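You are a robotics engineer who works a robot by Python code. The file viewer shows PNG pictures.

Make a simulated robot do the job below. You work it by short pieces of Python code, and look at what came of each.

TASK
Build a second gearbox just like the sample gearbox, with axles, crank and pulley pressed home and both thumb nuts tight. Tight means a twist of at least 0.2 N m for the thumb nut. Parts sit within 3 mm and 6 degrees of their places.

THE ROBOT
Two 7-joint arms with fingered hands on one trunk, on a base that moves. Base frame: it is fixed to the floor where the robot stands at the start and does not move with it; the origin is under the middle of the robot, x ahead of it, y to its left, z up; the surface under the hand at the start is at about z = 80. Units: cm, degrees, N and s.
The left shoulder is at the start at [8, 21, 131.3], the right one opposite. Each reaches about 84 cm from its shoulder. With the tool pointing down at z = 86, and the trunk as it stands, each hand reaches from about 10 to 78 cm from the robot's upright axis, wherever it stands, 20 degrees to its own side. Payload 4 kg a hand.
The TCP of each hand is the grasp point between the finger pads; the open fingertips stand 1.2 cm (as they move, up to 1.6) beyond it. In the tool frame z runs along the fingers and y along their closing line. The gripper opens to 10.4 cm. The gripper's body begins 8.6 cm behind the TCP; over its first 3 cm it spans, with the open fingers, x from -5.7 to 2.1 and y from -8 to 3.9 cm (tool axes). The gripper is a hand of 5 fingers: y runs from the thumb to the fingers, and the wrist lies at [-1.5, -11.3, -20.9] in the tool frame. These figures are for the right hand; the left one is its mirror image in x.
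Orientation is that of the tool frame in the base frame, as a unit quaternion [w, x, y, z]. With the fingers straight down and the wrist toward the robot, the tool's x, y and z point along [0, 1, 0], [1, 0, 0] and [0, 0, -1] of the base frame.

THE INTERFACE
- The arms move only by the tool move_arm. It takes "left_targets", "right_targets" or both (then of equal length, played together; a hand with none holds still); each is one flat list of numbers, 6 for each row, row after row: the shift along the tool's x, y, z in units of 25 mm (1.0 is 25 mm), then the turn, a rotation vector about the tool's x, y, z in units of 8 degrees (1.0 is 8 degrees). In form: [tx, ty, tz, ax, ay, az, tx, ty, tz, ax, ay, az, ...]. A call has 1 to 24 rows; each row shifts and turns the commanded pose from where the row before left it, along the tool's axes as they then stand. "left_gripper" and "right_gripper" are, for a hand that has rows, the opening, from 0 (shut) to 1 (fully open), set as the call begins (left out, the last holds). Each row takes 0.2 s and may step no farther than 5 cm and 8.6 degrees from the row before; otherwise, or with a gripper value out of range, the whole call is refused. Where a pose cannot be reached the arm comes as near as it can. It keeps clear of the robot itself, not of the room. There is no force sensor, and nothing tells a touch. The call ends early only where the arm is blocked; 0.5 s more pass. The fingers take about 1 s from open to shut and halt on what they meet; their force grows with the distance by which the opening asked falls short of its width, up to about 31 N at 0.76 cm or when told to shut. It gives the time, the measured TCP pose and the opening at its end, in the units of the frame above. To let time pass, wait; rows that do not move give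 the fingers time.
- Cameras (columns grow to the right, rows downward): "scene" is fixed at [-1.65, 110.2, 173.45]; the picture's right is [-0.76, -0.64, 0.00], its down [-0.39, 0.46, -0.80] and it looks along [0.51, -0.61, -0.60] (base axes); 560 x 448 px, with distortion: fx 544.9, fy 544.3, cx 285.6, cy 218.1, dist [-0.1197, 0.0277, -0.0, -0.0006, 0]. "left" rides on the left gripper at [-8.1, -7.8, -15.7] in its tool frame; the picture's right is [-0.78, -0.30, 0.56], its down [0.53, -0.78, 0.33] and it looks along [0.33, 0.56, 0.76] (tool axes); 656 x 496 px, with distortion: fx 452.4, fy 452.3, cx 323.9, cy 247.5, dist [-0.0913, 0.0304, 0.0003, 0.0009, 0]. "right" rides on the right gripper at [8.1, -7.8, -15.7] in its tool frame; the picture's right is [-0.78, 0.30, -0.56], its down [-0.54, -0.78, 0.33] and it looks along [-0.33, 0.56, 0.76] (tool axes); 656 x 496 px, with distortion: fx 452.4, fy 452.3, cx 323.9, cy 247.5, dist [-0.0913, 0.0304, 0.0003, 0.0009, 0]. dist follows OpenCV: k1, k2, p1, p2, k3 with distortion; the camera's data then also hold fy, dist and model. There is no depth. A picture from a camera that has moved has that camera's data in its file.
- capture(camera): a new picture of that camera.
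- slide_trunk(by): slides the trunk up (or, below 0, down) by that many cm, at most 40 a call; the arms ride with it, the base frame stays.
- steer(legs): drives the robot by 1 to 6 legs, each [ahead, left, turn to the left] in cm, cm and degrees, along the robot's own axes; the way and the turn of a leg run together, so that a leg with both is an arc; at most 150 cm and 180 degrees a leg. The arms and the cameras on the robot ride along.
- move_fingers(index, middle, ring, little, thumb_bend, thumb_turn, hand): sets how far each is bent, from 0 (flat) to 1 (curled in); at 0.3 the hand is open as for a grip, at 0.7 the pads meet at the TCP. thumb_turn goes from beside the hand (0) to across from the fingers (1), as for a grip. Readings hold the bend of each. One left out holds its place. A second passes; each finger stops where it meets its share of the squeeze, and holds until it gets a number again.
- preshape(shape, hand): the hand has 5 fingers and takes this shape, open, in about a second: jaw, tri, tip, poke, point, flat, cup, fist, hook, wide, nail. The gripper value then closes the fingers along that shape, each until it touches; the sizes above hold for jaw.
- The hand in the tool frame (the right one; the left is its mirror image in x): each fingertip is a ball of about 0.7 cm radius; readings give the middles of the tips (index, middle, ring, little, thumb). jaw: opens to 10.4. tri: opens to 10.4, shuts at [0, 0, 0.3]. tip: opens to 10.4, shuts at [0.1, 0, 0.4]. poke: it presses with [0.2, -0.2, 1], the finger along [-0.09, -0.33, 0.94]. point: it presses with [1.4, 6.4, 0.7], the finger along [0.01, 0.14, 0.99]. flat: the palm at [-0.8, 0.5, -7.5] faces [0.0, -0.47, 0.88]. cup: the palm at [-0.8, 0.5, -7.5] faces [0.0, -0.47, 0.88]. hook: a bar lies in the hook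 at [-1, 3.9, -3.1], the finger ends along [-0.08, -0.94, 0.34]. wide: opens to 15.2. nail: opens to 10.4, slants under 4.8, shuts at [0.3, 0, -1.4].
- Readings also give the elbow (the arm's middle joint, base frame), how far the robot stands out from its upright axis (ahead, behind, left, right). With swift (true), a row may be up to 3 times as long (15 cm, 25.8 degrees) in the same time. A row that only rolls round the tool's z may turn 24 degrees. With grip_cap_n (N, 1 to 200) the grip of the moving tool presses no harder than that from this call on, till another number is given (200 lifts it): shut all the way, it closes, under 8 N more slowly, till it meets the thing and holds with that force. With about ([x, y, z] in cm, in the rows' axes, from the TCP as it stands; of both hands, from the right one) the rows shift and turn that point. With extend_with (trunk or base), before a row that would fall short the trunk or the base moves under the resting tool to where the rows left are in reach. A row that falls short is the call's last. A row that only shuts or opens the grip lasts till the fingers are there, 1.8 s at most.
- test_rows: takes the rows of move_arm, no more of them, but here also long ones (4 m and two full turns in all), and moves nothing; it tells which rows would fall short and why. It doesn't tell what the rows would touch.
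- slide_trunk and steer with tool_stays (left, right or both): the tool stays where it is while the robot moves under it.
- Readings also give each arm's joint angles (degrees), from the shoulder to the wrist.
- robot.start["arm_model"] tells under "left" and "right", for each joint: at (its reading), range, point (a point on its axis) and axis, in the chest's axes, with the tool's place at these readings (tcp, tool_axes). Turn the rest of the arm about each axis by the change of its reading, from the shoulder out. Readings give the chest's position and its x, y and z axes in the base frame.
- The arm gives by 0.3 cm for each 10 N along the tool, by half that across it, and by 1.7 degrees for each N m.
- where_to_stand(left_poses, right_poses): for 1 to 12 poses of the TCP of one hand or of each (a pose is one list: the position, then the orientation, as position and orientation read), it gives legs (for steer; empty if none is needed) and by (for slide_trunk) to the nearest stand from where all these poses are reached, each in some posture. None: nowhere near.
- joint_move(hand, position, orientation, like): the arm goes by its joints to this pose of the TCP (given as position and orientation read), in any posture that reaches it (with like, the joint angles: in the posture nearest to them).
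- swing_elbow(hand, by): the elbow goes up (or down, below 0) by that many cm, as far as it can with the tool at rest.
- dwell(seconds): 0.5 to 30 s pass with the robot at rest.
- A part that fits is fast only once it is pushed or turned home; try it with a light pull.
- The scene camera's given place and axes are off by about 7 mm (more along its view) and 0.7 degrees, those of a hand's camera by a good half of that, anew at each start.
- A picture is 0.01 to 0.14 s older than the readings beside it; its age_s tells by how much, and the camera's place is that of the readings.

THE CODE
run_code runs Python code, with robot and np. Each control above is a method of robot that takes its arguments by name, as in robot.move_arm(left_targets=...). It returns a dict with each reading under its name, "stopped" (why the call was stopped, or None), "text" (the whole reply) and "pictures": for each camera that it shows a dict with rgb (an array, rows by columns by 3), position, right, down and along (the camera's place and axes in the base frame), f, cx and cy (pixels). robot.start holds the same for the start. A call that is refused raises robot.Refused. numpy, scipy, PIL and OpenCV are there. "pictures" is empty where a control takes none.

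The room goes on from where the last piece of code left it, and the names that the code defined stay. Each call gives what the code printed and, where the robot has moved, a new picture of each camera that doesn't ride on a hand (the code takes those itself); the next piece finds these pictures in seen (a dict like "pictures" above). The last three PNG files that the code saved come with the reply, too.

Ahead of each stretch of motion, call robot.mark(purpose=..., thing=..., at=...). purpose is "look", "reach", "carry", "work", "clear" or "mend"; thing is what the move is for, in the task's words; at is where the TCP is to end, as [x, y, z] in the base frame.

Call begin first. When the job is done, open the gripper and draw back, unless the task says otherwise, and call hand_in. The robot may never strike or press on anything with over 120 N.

Request:
begin()

```text
The code runs in /workdir/runs/start0.
time_s: 0.0
left_position: [38.78, 23.88, 107.61]
left_orientation: [0.0, 0.707, 0.707, 0.0]
left_finger_gap: 10.37
left_shape: jaw
left_bend: [0.3, 0.3, 0.3, 0.3, 0.3, 0.97]
left_fingertips: [[-0.65, 5.75, 0.3], [1.09, 5.91, 0.46], [2.8, 6.09, 0.0], [4.3, 5.68, -1.86], [0.01, -5.87, 0.22]]
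left_joint angles: [12.1, 15.3, 0.6, 133.7, 8.1, -112.4, -7.1]
left_elbow: [13.91, 22.24, 101.95]
right_position: [48.78, -7.22, 114.63]
right_orientation: [-0.001, 0.708, 0.706, 0.0]
right_finger_gap: 10.33
right_shape: jaw
right_bend: [0.3, 0.3, 0.3, 0.3, 0.3, 0.97]
right_fingertips: [[0.62, 5.87, 0.23], [-1.0, 5.93, 0.38], [-2.77, 5.89, 0.04], [-4.36, 5.72, -1.91], [-0.03, -5.96, 0.23]]
right_joint angles: [-47.4, 48.7, 30.8, 108.2, -35.4, -108.3, -6.4]
right_elbow: [21.75, -4.58, 110.35]
trunk travel left (down, up): [-68.8, 15.2]
robot x, y, heading: [-0.42, 0.15, -0.0]
stands out: [56.4, 27.0, 30.1, 30.0]
chest position: [0.32, 0.07, 131.35]
chest axes: [[1.0, 0.0, -0.0021], [0.0, 1.0, -0.0007], [0.0021, 0.0007, 1.0]]
at 0 s; pictures: scene
```

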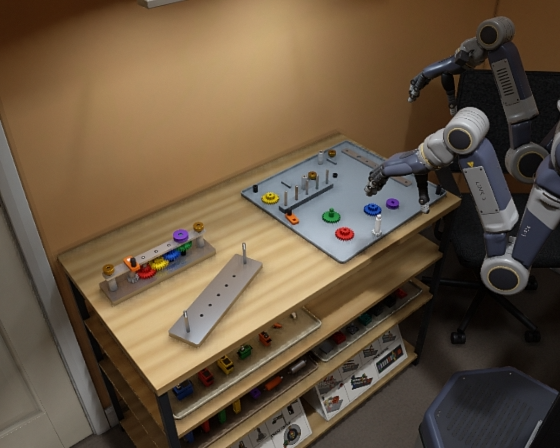

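```python
from PIL import Image
import cv2
print(robot.start.keys())
print(robot.start['arm_model'])
P={}
for c in ['scene','left','right']:
    r=robot.capture(camera=c)
    p=r['pictures'][c]; P[c]=p
    print(c,{k:v for k,v in p.items() if k!='rgb'})
im=Image.fromarray(P['scene']['rgb']); im.resize((1680,1344),Image.LANCZOS).save('scene.png')
Image.fromarray(P['left']['rgb']).save('l.png');Image.fromarray(P['right']['rgb']).save('r.png')
print(r['text'])
```

```text
dict_keys(['stopped', 'text', 'time_s', 'left_position', 'left_orientation', 'left_finger_gap', 'left_shape', 'left_bend', 'left_fingertips', 'left_joint angles', 'left_elbow', 'right_position', 'right_orientation', 'right_finger_gap', 'right_shape', 'right_bend', 'right_fingertips', 'right_joint angles', 'right_elbow', 'trunk travel left (down, up)', 'robot x, y, heading', 'stands out', 'chest position', 'chest axes', 'pictures', 'arm_model'])
{'left': {'at': [12.08, 15.3, 0.56, 133.68, 8.07, -112.39, -7.15], 'range': [[-107.0, 107.0], [-66.0, 124.0], [-147.0, 147.0], [2.0, 147.0], [-164.0, 164.0], [-115.0, 115.0], [-172.0, 172.0]], 'point': [[7.71, 20.9, 7.04], [7.72, 20.91, 0.04], [10.07, 21.41, -8.64], [13.64, 22.16, -29.41], [16.78, 22.89, -20.15], [26.99, 25.22, -2.64], [31.22, 25.22, -8.22]], 'axis': [[-0.0021, -0.0007, 1.0], [0.2093, -0.9778, -0.0002], [-0.26, -0.0559, 0.964], [0.2185, -0.9758, 0.0023], [-0.5006, -0.1142, -0.8581], [0.0988, -0.9923, 0.0744], [-0.6045, -0.0005, 0.7966]], 'slides': [False, False, False, False, False, False, False], 'tcp': [38.4, 23.73, -23.53], 'tool_axes': [[0.0003, 1.0, 0.0008], [1.0, -0.0003, 0.0033], [0.0033, 0.0008, -1.0]]}, 'right': {'at': [-47.35, 48.74, 30.81, 108.18, -35.4, -108.31, -6.44], 'range': [[-107.0, 107.0], [-66.0, 124.0], [-147.0, 147.0], [2.0, 147.0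], [-164.0, 164.0], [-115.0, 115.0], [-172.0, 172.0]], 'point': [[7.71, -21.1, 7.01], [7.72, -21.09, 0.01], [12.32, -16.11, -5.91], [21.53, -4.63, -21.02], [25.48, -6.75, -12.3], [36.94, -8.93, 4.43], [41.17, -8.93, -1.15]], 'axis': [[0.0021, 0.0007, -1.0], [0.7355, -0.6775, 0.0011], [0.5107, 0.5534, -0.658], [0.4037, -0.8301, -0.3847], [0.5619, -0.1069, 0.8203], [-0.0892, -0.9937, -0.0685], [0.6042, 0.0007, -0.7968]], 'slides': [False, False, False, False, False, False, False], 'tcp': [48.35, -7.41, -16.46], 'tool_axes': [[-0.0001, 1.0, 0.0007], [1.0, 0.0001, 0.003], [0.003, 0.0007, -1.0]]}}
scene {'position': array([ -1.65, 110.2 , 173.45]), 'right': array([-0.7644, -0.6447,  0.    ]), 'down': array([-0.3894,  0.4617, -0.797 ]), 'along': array([ 0.5139, -0.6092, -0.604 ]), 'f': 544.9, 'cx': 285.6, 'cy': 218.1, 'fy': 544.3, 'dist': array([-0.1197,  0.0277, -0.    , -0.0006,  0.    ]), 'model': 'radial', 'age_s': 0.123}
left {'position': array([ 31.03,  15.6 , 123.17]), 'right': array([-0.2956, -0.7766, -0.5562]), 'down': array([-0.7777,  0.5338, -0.3321]), 'along': array([ 0.5548,  0.3344, -0.7618]), 'f': 452.4, 'cx': 323.9, 'cy': 247.5, 'fy': 452.3, 'dist': array([-0.0913,  0.0304,  0.0003,  0.0009,  0.    ]), 'model': 'radial', 'age_s': 0.032}
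right {'position': array([ 40.92,   0.72, 130.32]), 'right': array([ 0.2965, -0.7757,  0.5571]), 'down': array([-0.7775, -0.5348, -0.3308]), 'along': array([ 0.5545, -0.335 , -0.7618]), 'f': 452.4, 'cx': 323.9, 'cy': 247.5, 'fy': 452.3, 'dist': array([-0.0913,  0.0304,  0.0003,  0.0009,  0.    ]), 'model': 'radial', 'age_s': 0.042}
taken
at 0 s; pictures: scene.png, l.png, r.png
```

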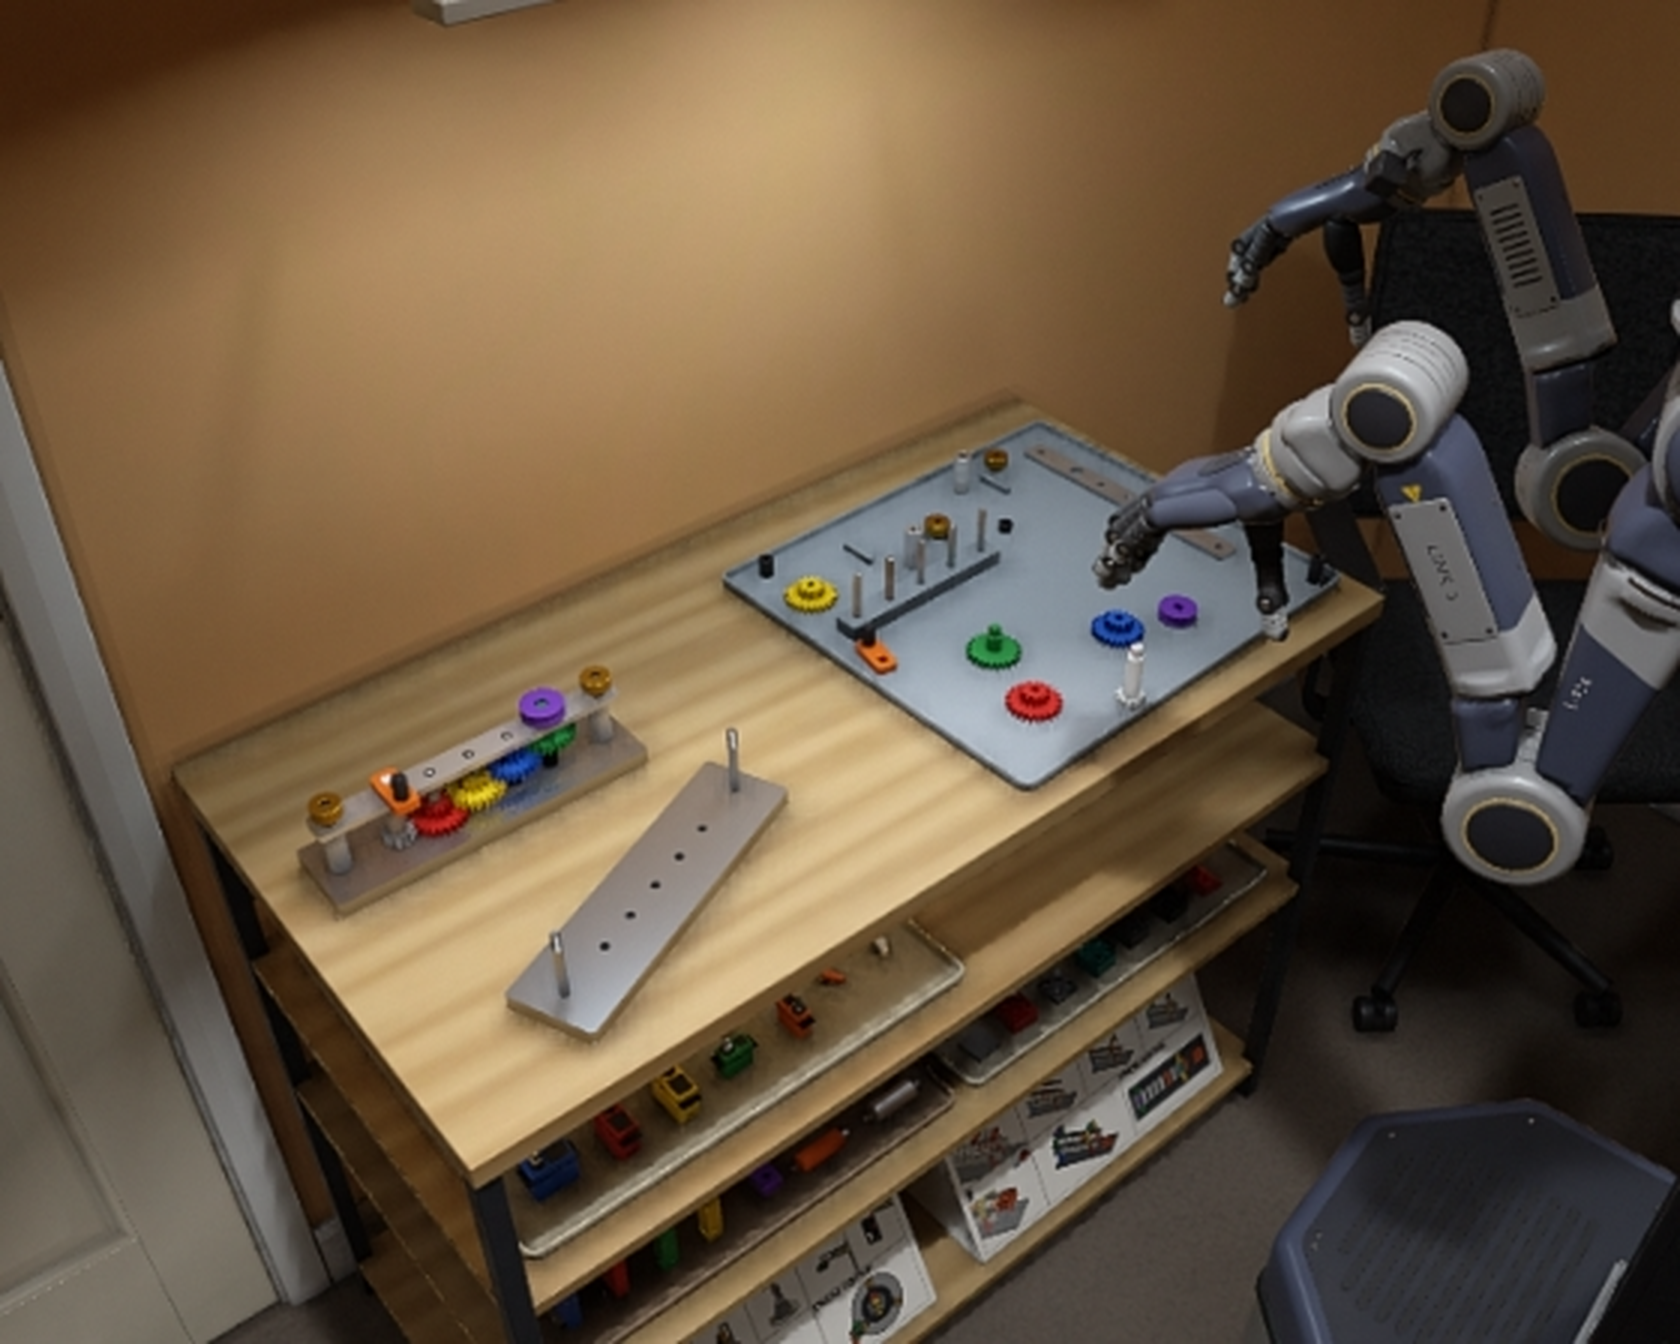

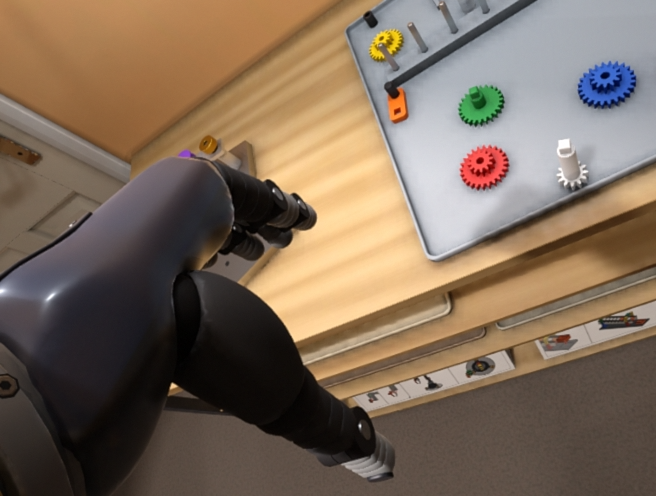

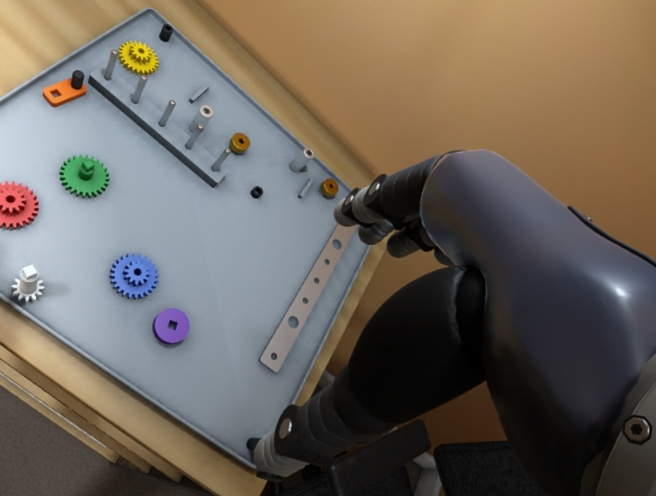

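```python
def crop(p,box,s=6,name='c.png'):
    a=p['rgb'] if isinstance(p,dict) else p
    im=Image.fromarray(a).crop(box); im=im.resize((int(im.width*s),int(im.height*s)),Image.BICUBIC); im.save(name); return im
# average many scene frames
fr=[robot.capture(camera='scene')['pictures']['scene']['rgb'].astype(float) for i in range(12)]
print(np.std(fr,axis=0).mean())
av=np.mean(fr,axis=0).clip(0,255).astype(np.uint8)
S0=dict(P['scene']);S0['rgb']=av
crop(av,(90,210,230,315),11,'a.png')
crop(av,(235,130,455,270),7,'b.png')
crop(P['right'],(0,0,400,400),3.5,'c.png')
```

```text
0.7155257004656939
at 0 s; pictures: a.png, b.png, c.png
```

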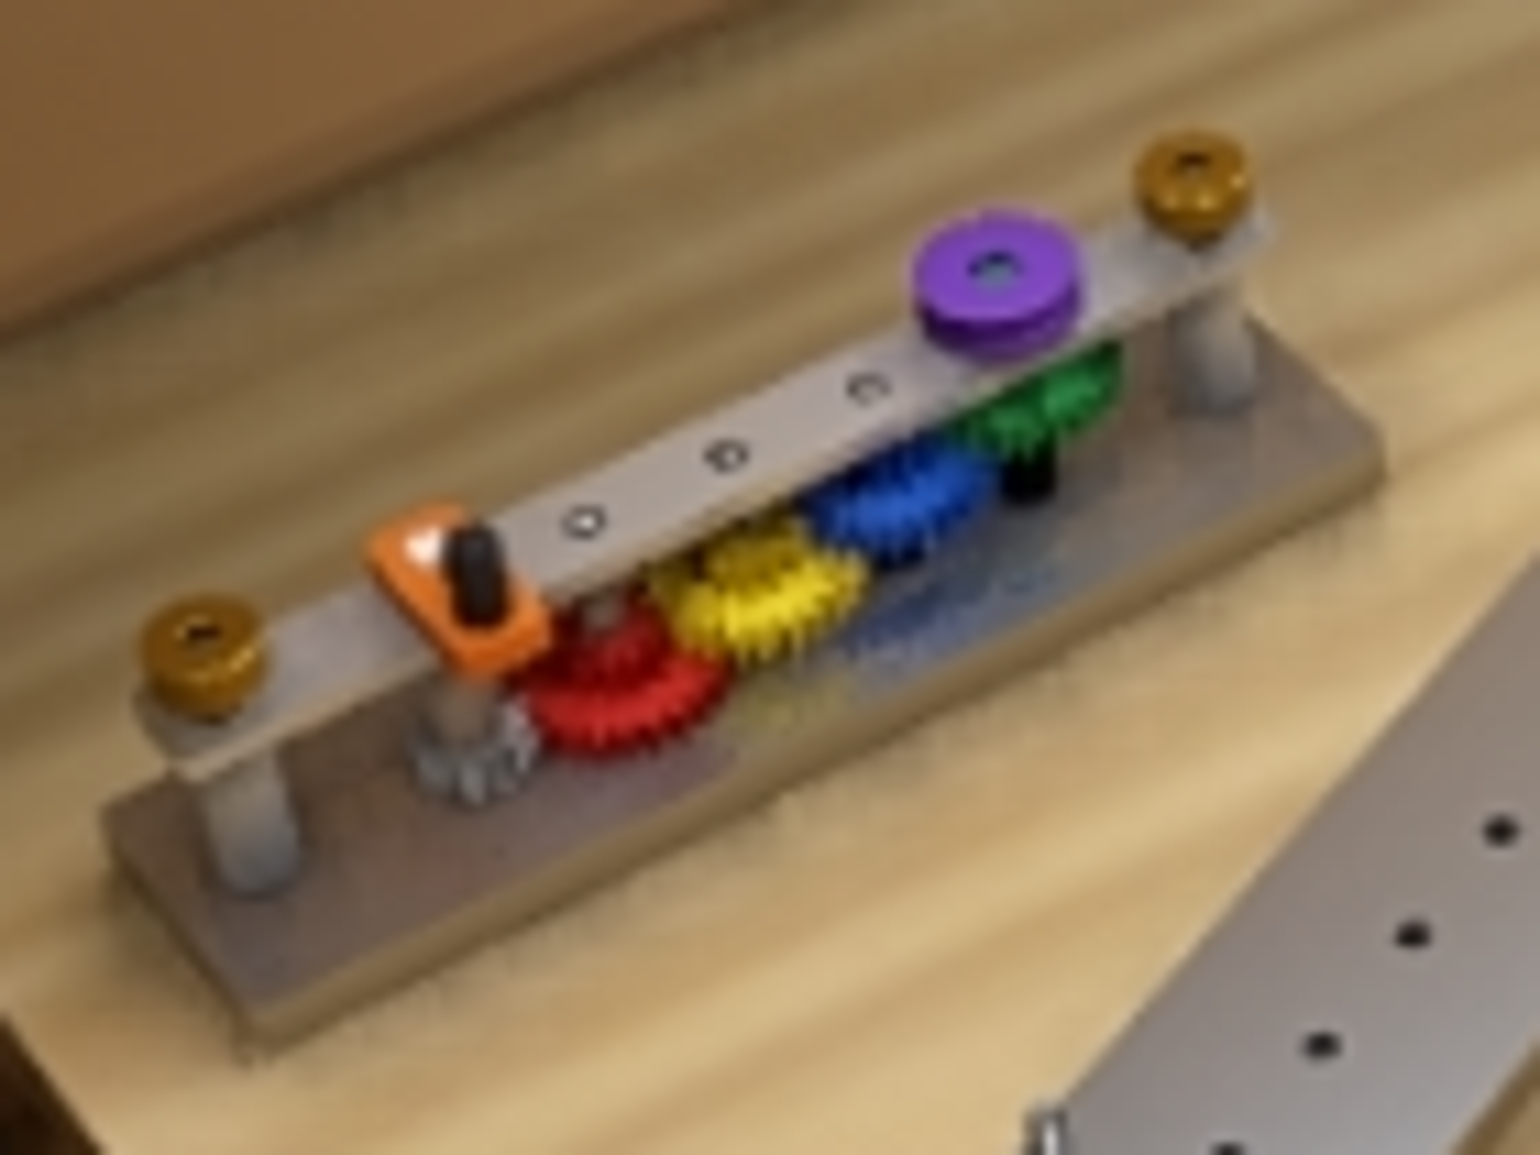

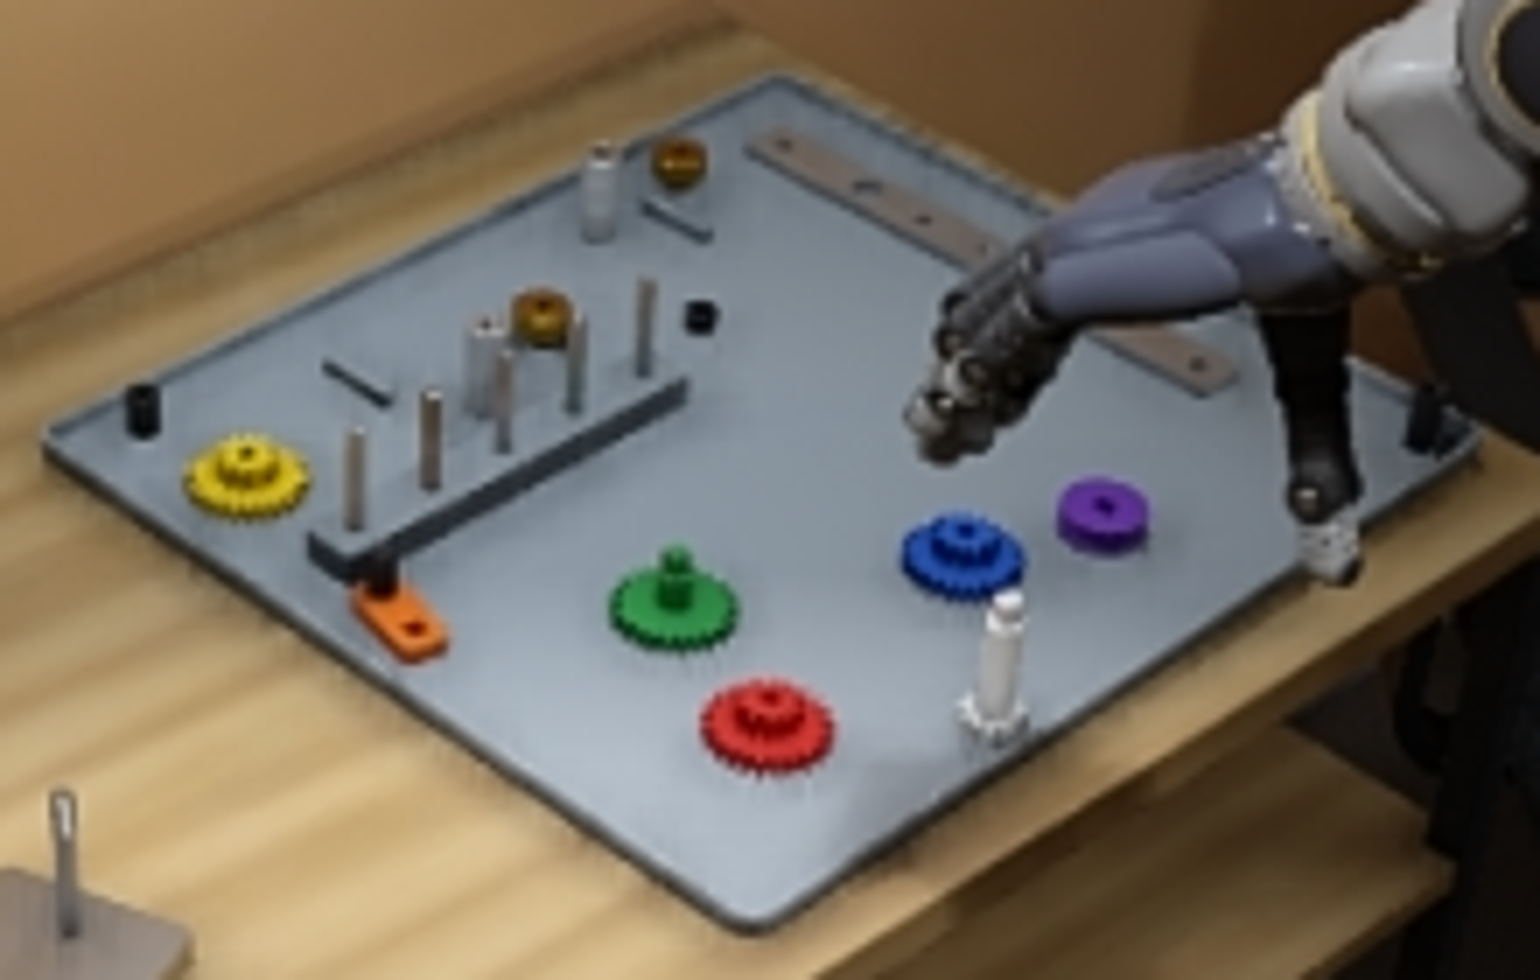

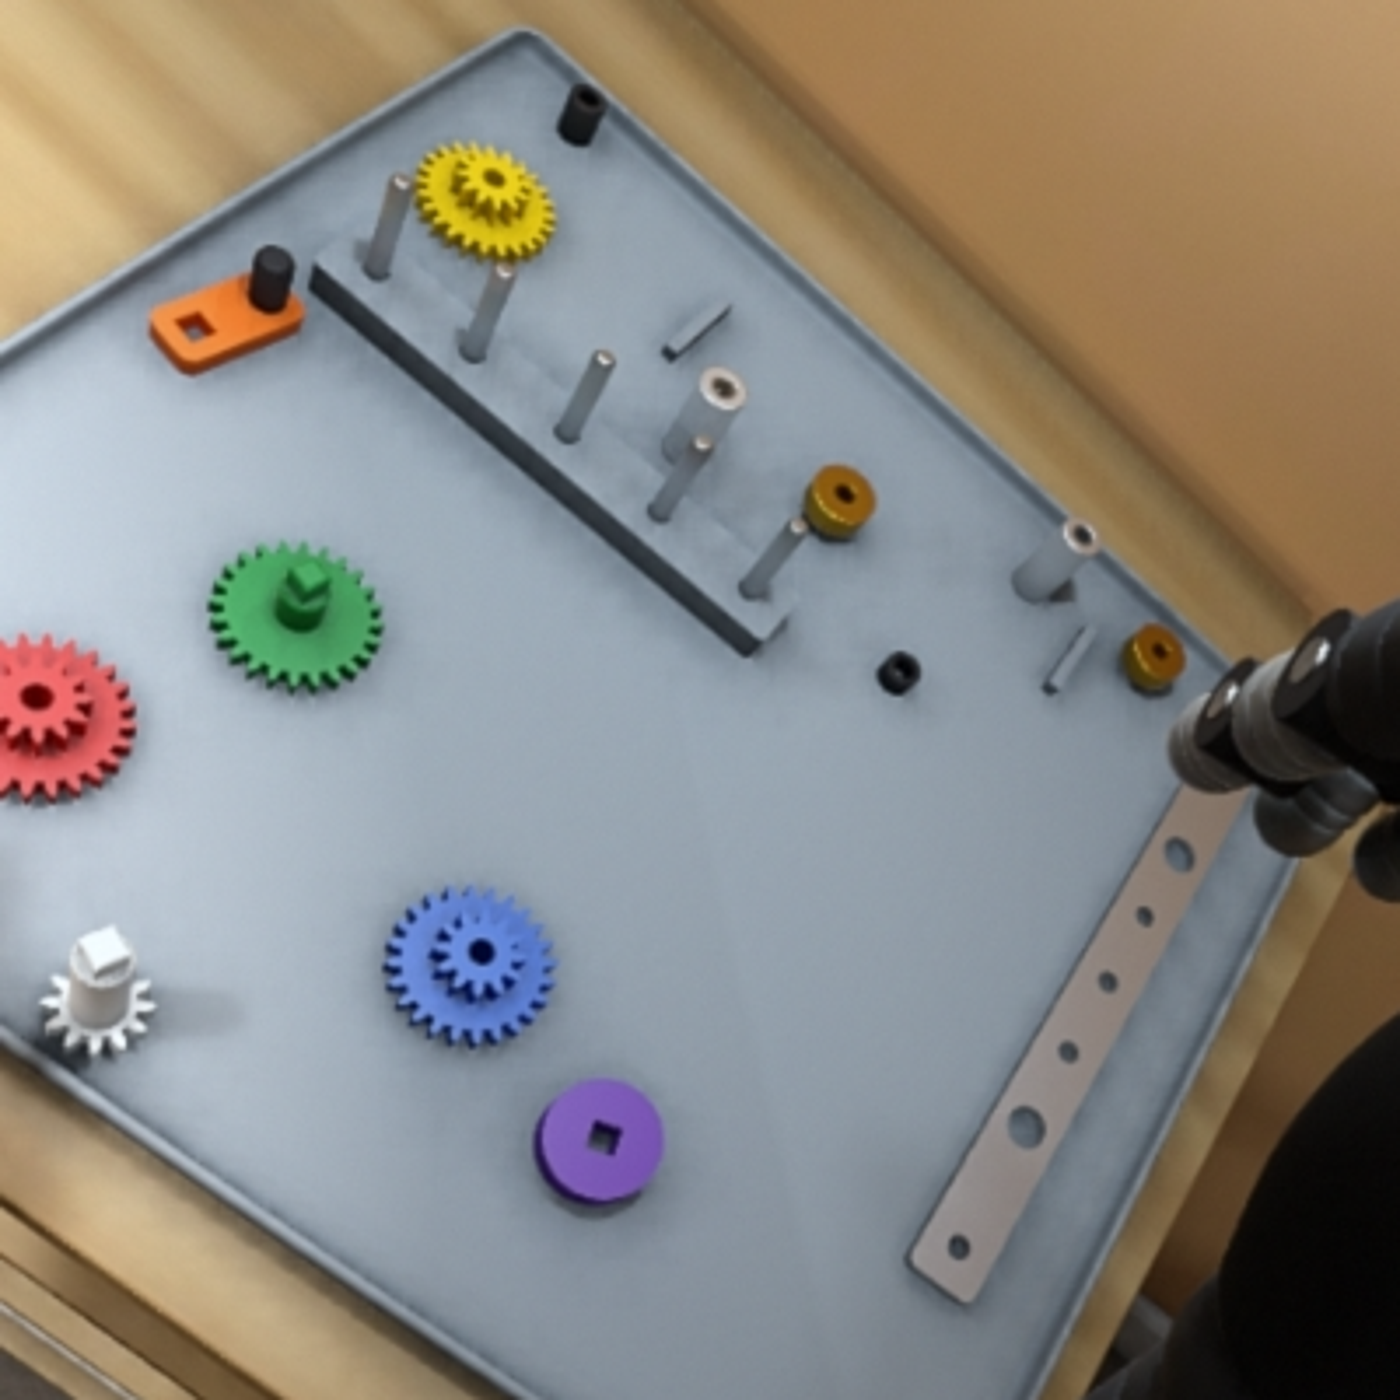

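```python
import pickle
from scipy.spatial.transform import Rotation as Rot
from scipy.optimize import least_squares
np.set_printoptions(precision=2,suppress=True,linewidth=160)
def Kof(p): return np.array([[p['f'],0,p['cx']],[0,p.get('fy',p['f']),p['cy']],[0,0,1.]])
def Rc(p):
    M=np.array([p['right'],p['down'],p['along']],float).T
    u,s,v=np.linalg.svd(M); return u@v
def ray(p,uv):
    n=cv2.undistortPointsIter(np.array([[uv]],float),Kof(p),np.array(p['dist'],float),None,None,(cv2.TERM_CRITERIA_COUNT|cv2.TERM_CRITERIA_EPS,50,1e-10))[0,0]
    d=Rc(p)@np.array([n[0],n[1],1]); return np.array(p['position'],float),d/np.linalg.norm(d)
def proj(p,X):
    X=np.atleast_2d(np.array(X,float)); c=(X-p['position'])@Rc(p)
    x=c[:,0]/c[:,2];y=c[:,1]/c[:,2];k1,k2,p1,p2,k3=p['dist'];r2=x*x+y*y
    f=1+k1*r2+k2*r2*r2+k3*r2**3
    xd=x*f+2*p1*x*y+p2*(r2+2*x*x); yd=y*f+p1*(r2+2*y*y)+2*p2*x*y
    return np.stack([p['f']*xd+p['cx'],p['fy']*yd+p['cy']],1)
def onz(p,uv,z):
    o,d=ray(p,uv); return o+d*(z-o[2])/d[2]
def tri(obs):
    A=np.zeros((3,3));b=np.zeros(3)
    for p,uv in obs:
        o,d=ray(p,uv);M=np.eye(3)-np.outer(d,d);A+=M;b+=M@o
    X=np.linalg.solve(A,b)
    return X,[ (proj(p,X)[0]-uv).round(1).tolist() for p,uv in obs]
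sb=lambda x,y:((x+.5)/7+235-.5,(y+.5)/7+130-.5)
sa=lambda x,y:((x+.5)/11+90-.5,(y+.5)/11+210-.5)
rc=lambda x,y:((x+.5)/3.5-.5,(y+.5)/3.5-.5)
s3=lambda x,y:((x+.5)/3-.5,(y+.5)/3-.5)
pairs={'yellow':((246,454),(493,178)),'red':((769,697),(36,696)),'blue':((965,529),(481,951)),'green':((676,553),(309,577)),'white':((1008,600),(103,948)),
'pulley':((1104,506),(604,1138)),'crankhole':((414,628),(196,327)),'ax1':((355,430),(401,181)),'ax2':((431,393),(506,270)),'ax3':((505,352),(604,358)),'ax4':((577,315),(703,443)),'ax5':((647,281),(798,526)),
'post1':((486,324),(722,387)),'post2':((601,150),(1080,536)),'nut1':((542,304),(845,493)),'nut2':((680,152),(1160,651)),'spM':((143,390),(587,97)),'spS':((701,307),(903,667)),'plateh':((1198,363),(959,1246))}
for k,(a,b) in pairs.items(): print(k,*tri([(S0,sb(*a)),(P['right'],rc(*b))]))
for k,uv in {'h1':(604,946),'h2':(630,915),'h3':(655,885),'h4':(679,856),'h5':(702,828),'s1':(565,994),'s2':(735,790),'c1':(507,996),'c2':(592,1034),'c3':(788,793),'c4':(710,762)}.items(): print(k,onz(S0,s3(*uv),81.2))
for k,uv in {'t1':(175,768),'t2':(473,1166),'t3':(1383,597),'t4':(1015,398)}.items(): print(k,onz(S0,s3(*uv),80))
for k,uv in {'c1':(105,812),'c2':(255,1025),'c3':(1383,440),'p1':(255,865),'p2':(1215,385)}.items(): print(k,onz(S0,sa(*uv),81.2))
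```

```text
yellow [85.3  13.71 83.07] [[1.2, 1.7], [2.6, -4.1]]
red [59.33 12.89 83.21] [[1.6, 1.1], [2.2, -5.0]]
blue [59.4  -0.92 83.51] [[1.6, 1.0], [1.7, -4.7]]
green [66.48  9.23 84.48] [[1.6, 1.4], [2.5, -5.1]]
white [52.96  6.85 87.55] [[1.6, 0.8], [1.9, -5.3]]
pulley [56.42 -6.89 82.86] [[1.5, 0.7], [1.2, -4.4]]
crankhole [73.28 17.25 82.04] [[1.5, 1.6], [2.5, -4.7]]
ax1 [78.77 14.4  87.5 ] [[1.4, 1.8], [2.9, -4.8]]
ax2 [78.3  10.26 87.42] [[1.2, 1.6], [2.6, -4.3]]
ax3 [77.65  6.18 87.57] [[1.4, 1.8], [2.9, -4.8]]
ax4 [77.11  2.06 87.6 ] [[1.3, 1.7], [2.8, -4.6]]
ax5 [76.54 -2.01 87.59] [[1.3, 1.6], [2.6, -4.3]]
post1 [81.37  2.71 85.67] [[1.3, 1.8], [2.8, -4.4]]
post2 [ 86.13 -11.62  85.91] [[1.3, 2.0], [3.1, -4.3]]
nut1 [82.83 -3.12 83.25] [[1.3, 1.7], [2.6, -4.1]]
nut2 [ 86.01 -17.63  83.32] [[1.1, 1.6], [2.4, -3.5]]
spM [91.48 13.32 83.34] [[1.2, 1.9], [2.7, -4.0]]
spS [77.99 -8.4  82.6 ] [[1.3, 1.5], [2.3, -4.0]]
plateh [ 58.99 -19.04  82.73] [[1.4, 0.6], [0.8, -3.9]]
h1 [67.96 57.61 81.2 ]
h2 [68.81 54.06 81.2 ]
h3 [69.68 50.5  81.2 ]
h4 [70.56 46.94 81.2 ]
h5 [71.46 43.38 81.2 ]
s1 [66.63 62.79 81.2 ]
s2 [72.61 38.23 81.2 ]
c1 [69.74 65.74 81.2 ]
c2 [62.31 64.07 81.2 ]
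c3 [68.94 35.62 81.2 ]
c4 [76.74 37.   81.2 ]
t1 [113.35  67.49  80.  ]
t2 [60.77 76.68 80.  ]
t3 [ 43.7 -25.6  80. ]
t4 [ 96.45 -35.4   80.  ]
c1 [94.69 66.91 81.2 ]
c2 [86.65 68.63 81.2 ]
c3 [82.09 39.38 81.2 ]
p1 [90.71 65.69 81.2 ]
p2 [86.65 40.58 81.2 ]
at 0 s; pictures: none, as the robot has not moved
```

```python
print(r.keys())
AM=robot.start['arm_model']
def fk(side,q,full=False):
    m=AM[side];T=np.eye(4);pts=[]
    for i in range(7):
        a=np.array(m['axis'][i]);a=a/np.linalg.norm(a);p=np.array(m['point'][i])
        pts.append(T[:3,:3]@p+T[:3,3])
        R=Rot.from_rotvec(a*np.radians(q[i]-m['at'][i])).as_matrix()
        Ti=np.eye(4);Ti[:3,:3]=R;Ti[:3,3]=p-R@p;T=T@Ti
    R0=np.array(m['tool_axes']).T;u,s,v=np.linalg.svd(R0);R0=u@v
    pos=T[:3,:3]@np.array(m['tcp'])+T[:3,3];R=T[:3,:3]@R0
    return (pos,R,pts) if full else (pos,R)
def Rdown(yaw):
    c,s=np.cos(np.radians(yaw)),np.sin(np.radians(yaw))
    return np.array([[-s,c,0],[c,s,0],[0,0,-1.]]).T
def Rz(a): return Rot.from_euler('z',a,degrees=True).as_matrix()
def ik(side,pos,R,stand,q0=None):
    x,y,h,z=stand;Rb=Rz(h);pc=Rb.T@(np.array(pos)-[x,y,z])-[0.7,0,0];Rcc=Rb.T@R
    rg=np.array(AM[side]['range']);q0=np.array(AM[side]['at'] if q0 is None else q0)
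    def f(q):
        p,Rr=fk(side,q);return np.r_[p-pc,20*Rot.from_matrix(Rr@Rcc.T).as_rotvec(),0.03*((q-rg.mean(1))/(rg[:,1]-rg[:,0])*2)**3]
    s=least_squares(f,np.clip(q0,rg[:,0]+1,rg[:,1]-1),bounds=(rg[:,0],rg[:,1]),max_nfev=80)
    return np.linalg.norm(s.fun[:6]),s.x
for z in (15,25,35): print(z,[onz(S0,s3(*uv),z) for uv in [(1262,1275),(1360,1125),(1530,1100)]])
print('long spacer',onz(S0,sb(1425,440),80.5),onz(P['right'],(254,447),80.5))
n=np.array([.986,-.165]);tv=np.array([.165,.986])
poses={'s1':([66.6,62.8,88],13.7),'s1hi':([66.6,62.8,97],13.7),'s2':([72.6,38.2,88],13.7),'nut2':([86,-17.6,82],-25),'post2':([86.1,-11.6,84],-20),'spM':([91.5,13.3,82],0),'ax5':([76.5,-2,86],-8),'plate':([71.5,-21.5,81.5],80),'plate-':([71.5,-21.5,81.5],-100),'spL':([47,-22,82],-40),'white':([53,6.9,85],0)}
for v0 in (30,38):
  for zc in (131,118):
    xy=12*n+v0*tv;st=(xy[0],xy[1],-9.5,zc);print(np.round(st,1))
    for k,(p_,yw) in poses.items():
        e,q=ik('right',p_,Rdown(yw),st);print('  ',k,round(e,2),q.round(0))
```

```text
dict_keys(['stopped', 'text', 'taken', 'pictures'])
15 [array([27.54,  7.4 , 15.  ]), array([ 28.46, -17.57,  15.  ]), array([ 13.77, -33.95,  15.  ])]
25 [array([25.69, 13.89, 25.  ]), array([26.56, -9.51, 25.  ]), array([ 12.8 , -24.85,  25.  ])]
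35 [array([23.85, 20.38, 35.  ]), array([24.66, -1.44, 35.  ]), array([ 11.82, -15.75,  35.  ])]
long spacer [ 50.28 -23.4   80.5 ] [ 48.81 -21.89  80.5 ]
[ 16.8  27.6  -9.5 131. ]
   s1 5.57 [-65.  68. -83.   2.  44. -37.  67.]
   s1hi 3.48 [-65.  77. -79.   2.  46. -47.  60.]
   s2 0.0 [-41.  44. -10.  44. -11. -55.  31.]
   nut2 3.02 [ 12.  62. -71.   2.  60. -22.  14.]
   post2 0.98 [  7.  64. -57.   2.  49. -27.  12.]
   spM 4.52 [-15.  62. -74.   2.  59. -20.  18.]
   ax5 0.0 [-24.  38.  47.  59. -14. -52. -21.]
   plate 5.78 [  29.   64.  -52.    2.   84.  -73. -127.]
   plate- 0.02 [  7.  60.  11.   2. -53. -64. 102.]
   spL 0.0 [-22.  -7.  60.  93.  11. -53. -10.]
   white 0.0 [-50. -19.  30. 108.   1. -55.  15.]
[ 16.8  27.6  -9.5 118. ]
   s1 2.9 [-65.  80. -78.   2.  46. -51.  57.]
   s1hi 2.34 [-65.  89. -75.   2.  47. -59.  52.]
   s2 0.0 [-47.  50.   3.  59. -15. -74.  20.]
   nut2 0.0 [  7.  68.  31.  16. -30. -45.   1.]
   post2 0.0 [ -4.  64.  39.  31. -32. -52.  -5.]
   spM 0.66 [-15.  74. -48.   2.  40. -38.  11.]
   ax5 0.0 [-29.  49.  52.  74. -23. -72. -24.]
   plate 2.92 [  29.   75.  -50.    2.   82.  -88. -121.]
   plate- 0.0 [-11.  62.  60.  40. -85. -73.  74.]
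   spL 0.0 [ -4.   7.  51. 112.   6. -81. -18.]
   white 0.0 [-42.  -5.  31. 127.   1. -85.   3.]
[ 18.1  35.5  -9.5 131. ]
   s1 0.28 [-62.  68. -61.   2.  26. -44.  61.]
   s1hi 0.0 [-60.  64. -16.  26. -13. -64.  50.]
   s2 0.0 [-40.  32.   4.  62. -11. -58.  15.]
   nut2 4.54 [ 19.  62. -68.   2.  67. -20.  -1.]
   post2 2.0 [ 15.  64. -63.   2.  65. -25.  -3.]
   spM 3.24 [ -7.  62. -68.   2.  66. -21.   1.]
   ax5 0.0 [-11.  38.  41.  57.  -6. -54. -31.]
   plate 8.27 [  35.   65.  -53.    2.   83.  -71. -132.]
   plate- 1.07 [ 17.  61. -13.   2. -30. -57.  96.]
   spL 0.0 [  8.  14.  57.  81.  11. -59. -40.]
   white 0.0 [-46. -23.  42. 107.  18. -53.  -4.]
[ 18.1  35.5  -9.5 118. ]
   s1 0.0 [-56.  67. -31.  31.   0. -70.  52.]
   s1hi 0.0 [-59.  73. -16.  35. -10. -80.  43.]
   s2 0.0 [-47.  42.  16.  75. -16. -79.   7.]
   nut2 0.7 [ 19.  74. -38.   2.  39. -38.  -3.]
   post2 0.0 [  7.  68.  37.  22. -26. -50. -13.]
   spM 0.0 [-11.  69.  25.  13. -20. -44.  -6.]
   ax5 0.0 [-20.  52.  56.  72. -21. -73. -37.]
   plate 5.52 [  35.   76.  -52.    2.   82.  -87. -126.]
   plate- 0.0 [  3.  63.  52.  32. -80. -70.  70.]
   spL 0.0 [  8.  25.  60.  99.   1. -83. -40.]
   white 0.0 [-52.  -9.  61. 126.  17. -86. -12.]
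at 0 s; pictures: none, as the robot has not moved
```

```python
L0=dict(P['left']);R0=dict(P['right'])
def avg(cam,n=4):
    ps=[robot.capture(camera=cam)['pictures'][cam] for i in range(n)]
    p=dict(ps[-1]);p['rgb']=np.mean([q['rgb'].astype(float) for q in ps],0).round().astype(np.uint8);p['cam']=cam
    return p,ps
L0,ps=avg('left');print([q['position'] for q in ps]);R0,ps=avg('right');print([q['position'] for q in ps])
def topview(p,z,x0,x1,y0,y1,s=20):
    xs=np.arange(x1,x0,-1/s);ys=np.arange(y1,y0,-1/s)
    X,Y=np.meshgrid(xs,ys,indexing='ij')
    uv=proj(p,np.c_[X.ravel(),Y.ravel(),np.full(X.size,z)]).reshape(X.shape+(2,)).astype(np.float32)
    return cv2.remap(p['rgb'],uv[...,0],uv[...,1],cv2.INTER_CUBIC)
a=topview(L0,80,35,100,-30,60,8);b=topview(S0,80,35,100,-30,60,8)
Image.fromarray(np.vstack([a,b])).save('a.png')
crop(L0,(330,0,656,300),4,'b.png')
for st in [(20,34,0,121),(20,36,0,121),(20,36,8,121)]:
    print(st)
    for k,(p_,yw) in poses.items():
        e,q=ik('right',p_,Rdown(yw),st);print('  ',k,round(e,2),q.round(0))
```

```text
[array([ 31.03,  15.6 , 123.17]), array([ 31.03,  15.6 , 123.17]), array([ 31.03,  15.6 , 123.17]), array([ 31.03,  15.6 , 123.17])]
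[array([ 40.92,   0.72, 130.32]), array([ 40.92,   0.72, 130.32]), array([ 40.92,   0.72, 130.32]), array([ 40.92,   0.72, 130.32])]
(20, 34, 0, 121)
   s1 0.0 [-54.  57. -14.  41. -16. -74.  52.]
   s1hi 0.0 [-56.  63.  -8.  47. -19. -84.  45.]
   s2 0.0 [-49.  32.  24.  85. -19. -78.   8.]
   nut2 0.0 [ 19.  60.  45.  30. -26. -48. -20.]
   post2 0.0 [  8.  57.  50.  45. -25. -55. -25.]
   spM 0.0 [-14.  55.  44.  41. -25. -52. -17.]
   ax5 0.0 [-15.  41.  59.  84. -13. -75. -38.]
   plate 3.45 [  48.   73.  -52.    2.   81.  -90. -130.]
   plate- 0.0 [  6.  52.  54.  50. -72. -68.  62.]
   spL 0.0 [ 20.  16.  62. 101.  11. -81. -44.]
   white 0.0 [-30. -31.  42. 131.  22. -69.  -2.]
(20, 36, 0, 121)
   s1 0.0 [-53.  53. -11.  48. -19. -76.  49.]
   s1hi 0.0 [-57.  60.  -2.  54. -23. -86.  41.]
   s2 0.0 [-52.  32.  31.  88. -19. -78.   3.]
   nut2 0.0 [ 24.  63.  42.  24. -25. -46. -20.]
   post2 0.0 [ 11.  59.  50.  41. -25. -54. -27.]
   spM 0.0 [-11.  55.  44.  41. -23. -52. -20.]
   ax5 0.0 [-11.  42.  58.  82. -12. -76. -40.]
   plate 4.36 [  49.   73.  -54.    2.   82.  -89. -131.]
   plate- 0.0 [ 10.  54.  54.  47. -74. -67.  62.]
   spL 0.0 [ 23.  23.  65.  97.   7. -82. -50.]
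   white 0.0 [-25. -28.  45. 129.  27. -71. -11.]
(20, 36, 8, 121)
   s1 0.0 [-57.  47.   9.  58. -32. -77.  42.]
   s1hi 0.0 [-60.  56.  16.  63. -37. -87.  34.]
   s2 0.0 [-53.  28.  40.  95. -21. -79.   1.]
   nut2 0.0 [ 29.  61.  55.  33. -29. -49. -30.]
   post2 0.0 [ 17.  57.  56.  49. -25. -57. -34.]
   spM 0.0 [ -7.  51.  50.  51. -21. -56. -26.]
   ax5 0.0 [ -5.  41.  64.  87. -11. -79. -46.]
   plate 3.87 [  60.   73.  -54.    2.   81.  -91. -133.]
   plate- 0.0 [ 17.  52.  58.  53. -72. -65.  56.]
   spL 0.0 [-36. -35.  99.  96.  42. -64. -12.]
   white 0.0 [ -5. -32.  42. 131.  33. -70. -19.]
at 0 s; pictures: a.png, b.png
```

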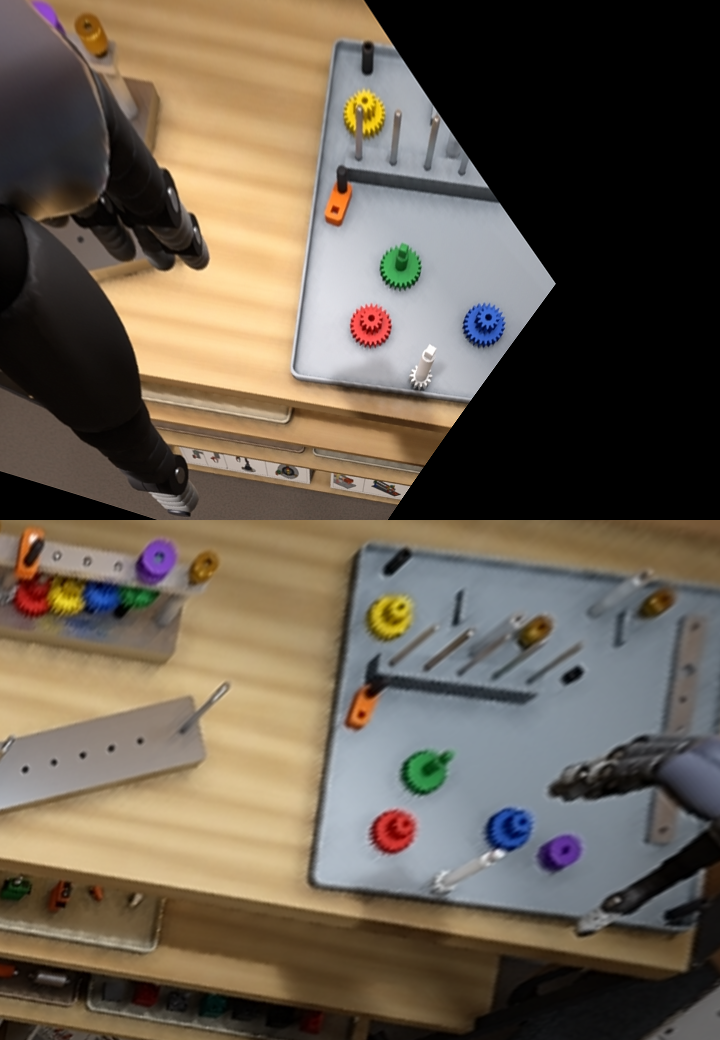

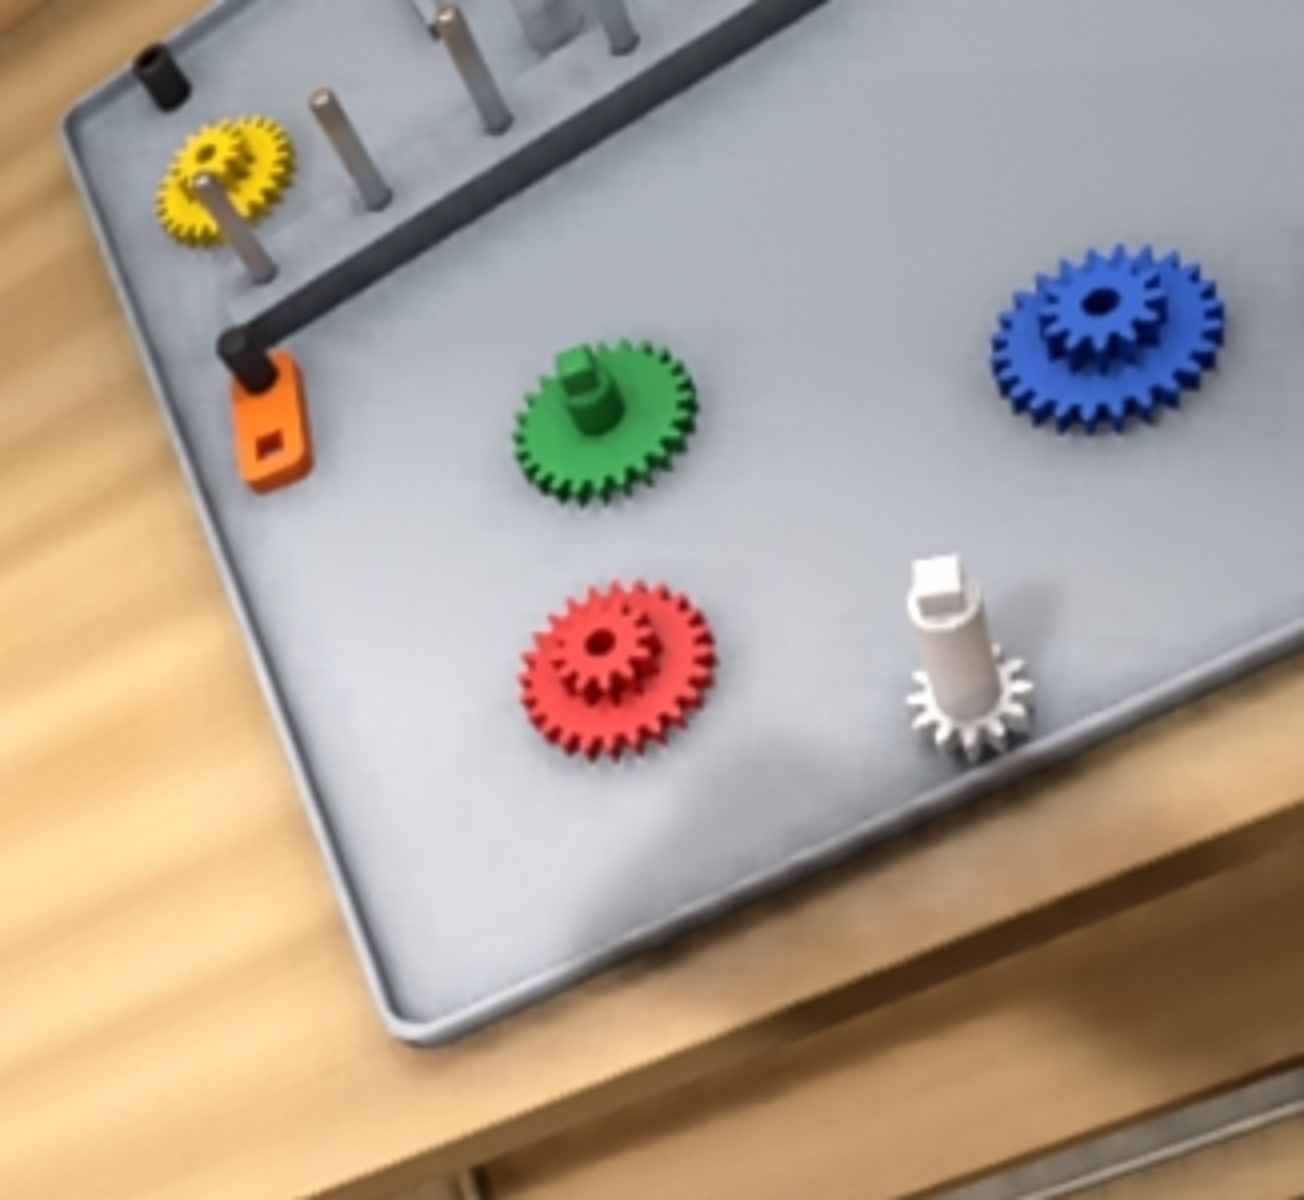

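```python
robot.mark(purpose='reach',thing='axle',at=[67.8,26.8,114.6])
r=robot.steer(legs=[[19,34,0]]);print(r['text'])
L1,_=avg('left');R1,_=avg('right');S1,_=avg('scene')
crop(L1,(0,0,656,496),2,'a.png');crop(R1,(0,0,656,496),2,'b.png')
print(L1['position'],R1['position'])
```

```text
time_s: 3.0
left_position: [58.36, 57.65, 107.61]
left_orientation: [0.0, 0.709, 0.705, -0.001]
left_finger_gap: 10.37
left_shape: jaw
left_bend: [0.3, 0.3, 0.3, 0.3, 0.3, 0.97]
left_fingertips: [[-0.65, 5.75, 0.3], [1.09, 5.91, 0.46], [2.8, 6.09, 0.0], [4.3, 5.68, -1.86], [0.01, -5.87, 0.22]]
left_joint angles: [12.1, 15.3, 0.6, 133.6, 8.1, -112.5, -7.2]
left_elbow: [33.23, 55.77, 101.85]
right_position: [68.23, 26.47, 114.62]
right_orientation: [0.0, 0.708, 0.706, -0.002]
right_finger_gap: 10.33
right_shape: jaw
right_bend: [0.3, 0.3, 0.3, 0.3, 0.3, 0.97]
right_fingertips: [[0.62, 5.87, 0.23], [-1.0, 5.93, 0.38], [-2.77, 5.89, 0.04], [-4.36, 5.72, -1.91], [-0.03, -5.96, 0.23]]
right_joint angles: [-47.3, 48.8, 30.8, 108.0, -35.5, -108.3, -6.4]
right_elbow: [40.89, 29.23, 110.57]
trunk travel left (down, up): [-68.8, 15.2]
robot x, y, heading: [19.41, 33.94, -0.3]
stands out: [56.5, 27.0, 30.2, 29.9]
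chest position: [19.61, 34.01, 131.29]
chest axes: [[1.0, -0.0043, -0.0025], [0.0043, 1.0, -0.0015], [0.0025, 0.0015, 1.0]]
[ 50.38  49.58 123.25] [ 60.49  34.52 130.41]
at 3 s; pictures: scene, a.png, b.png
```

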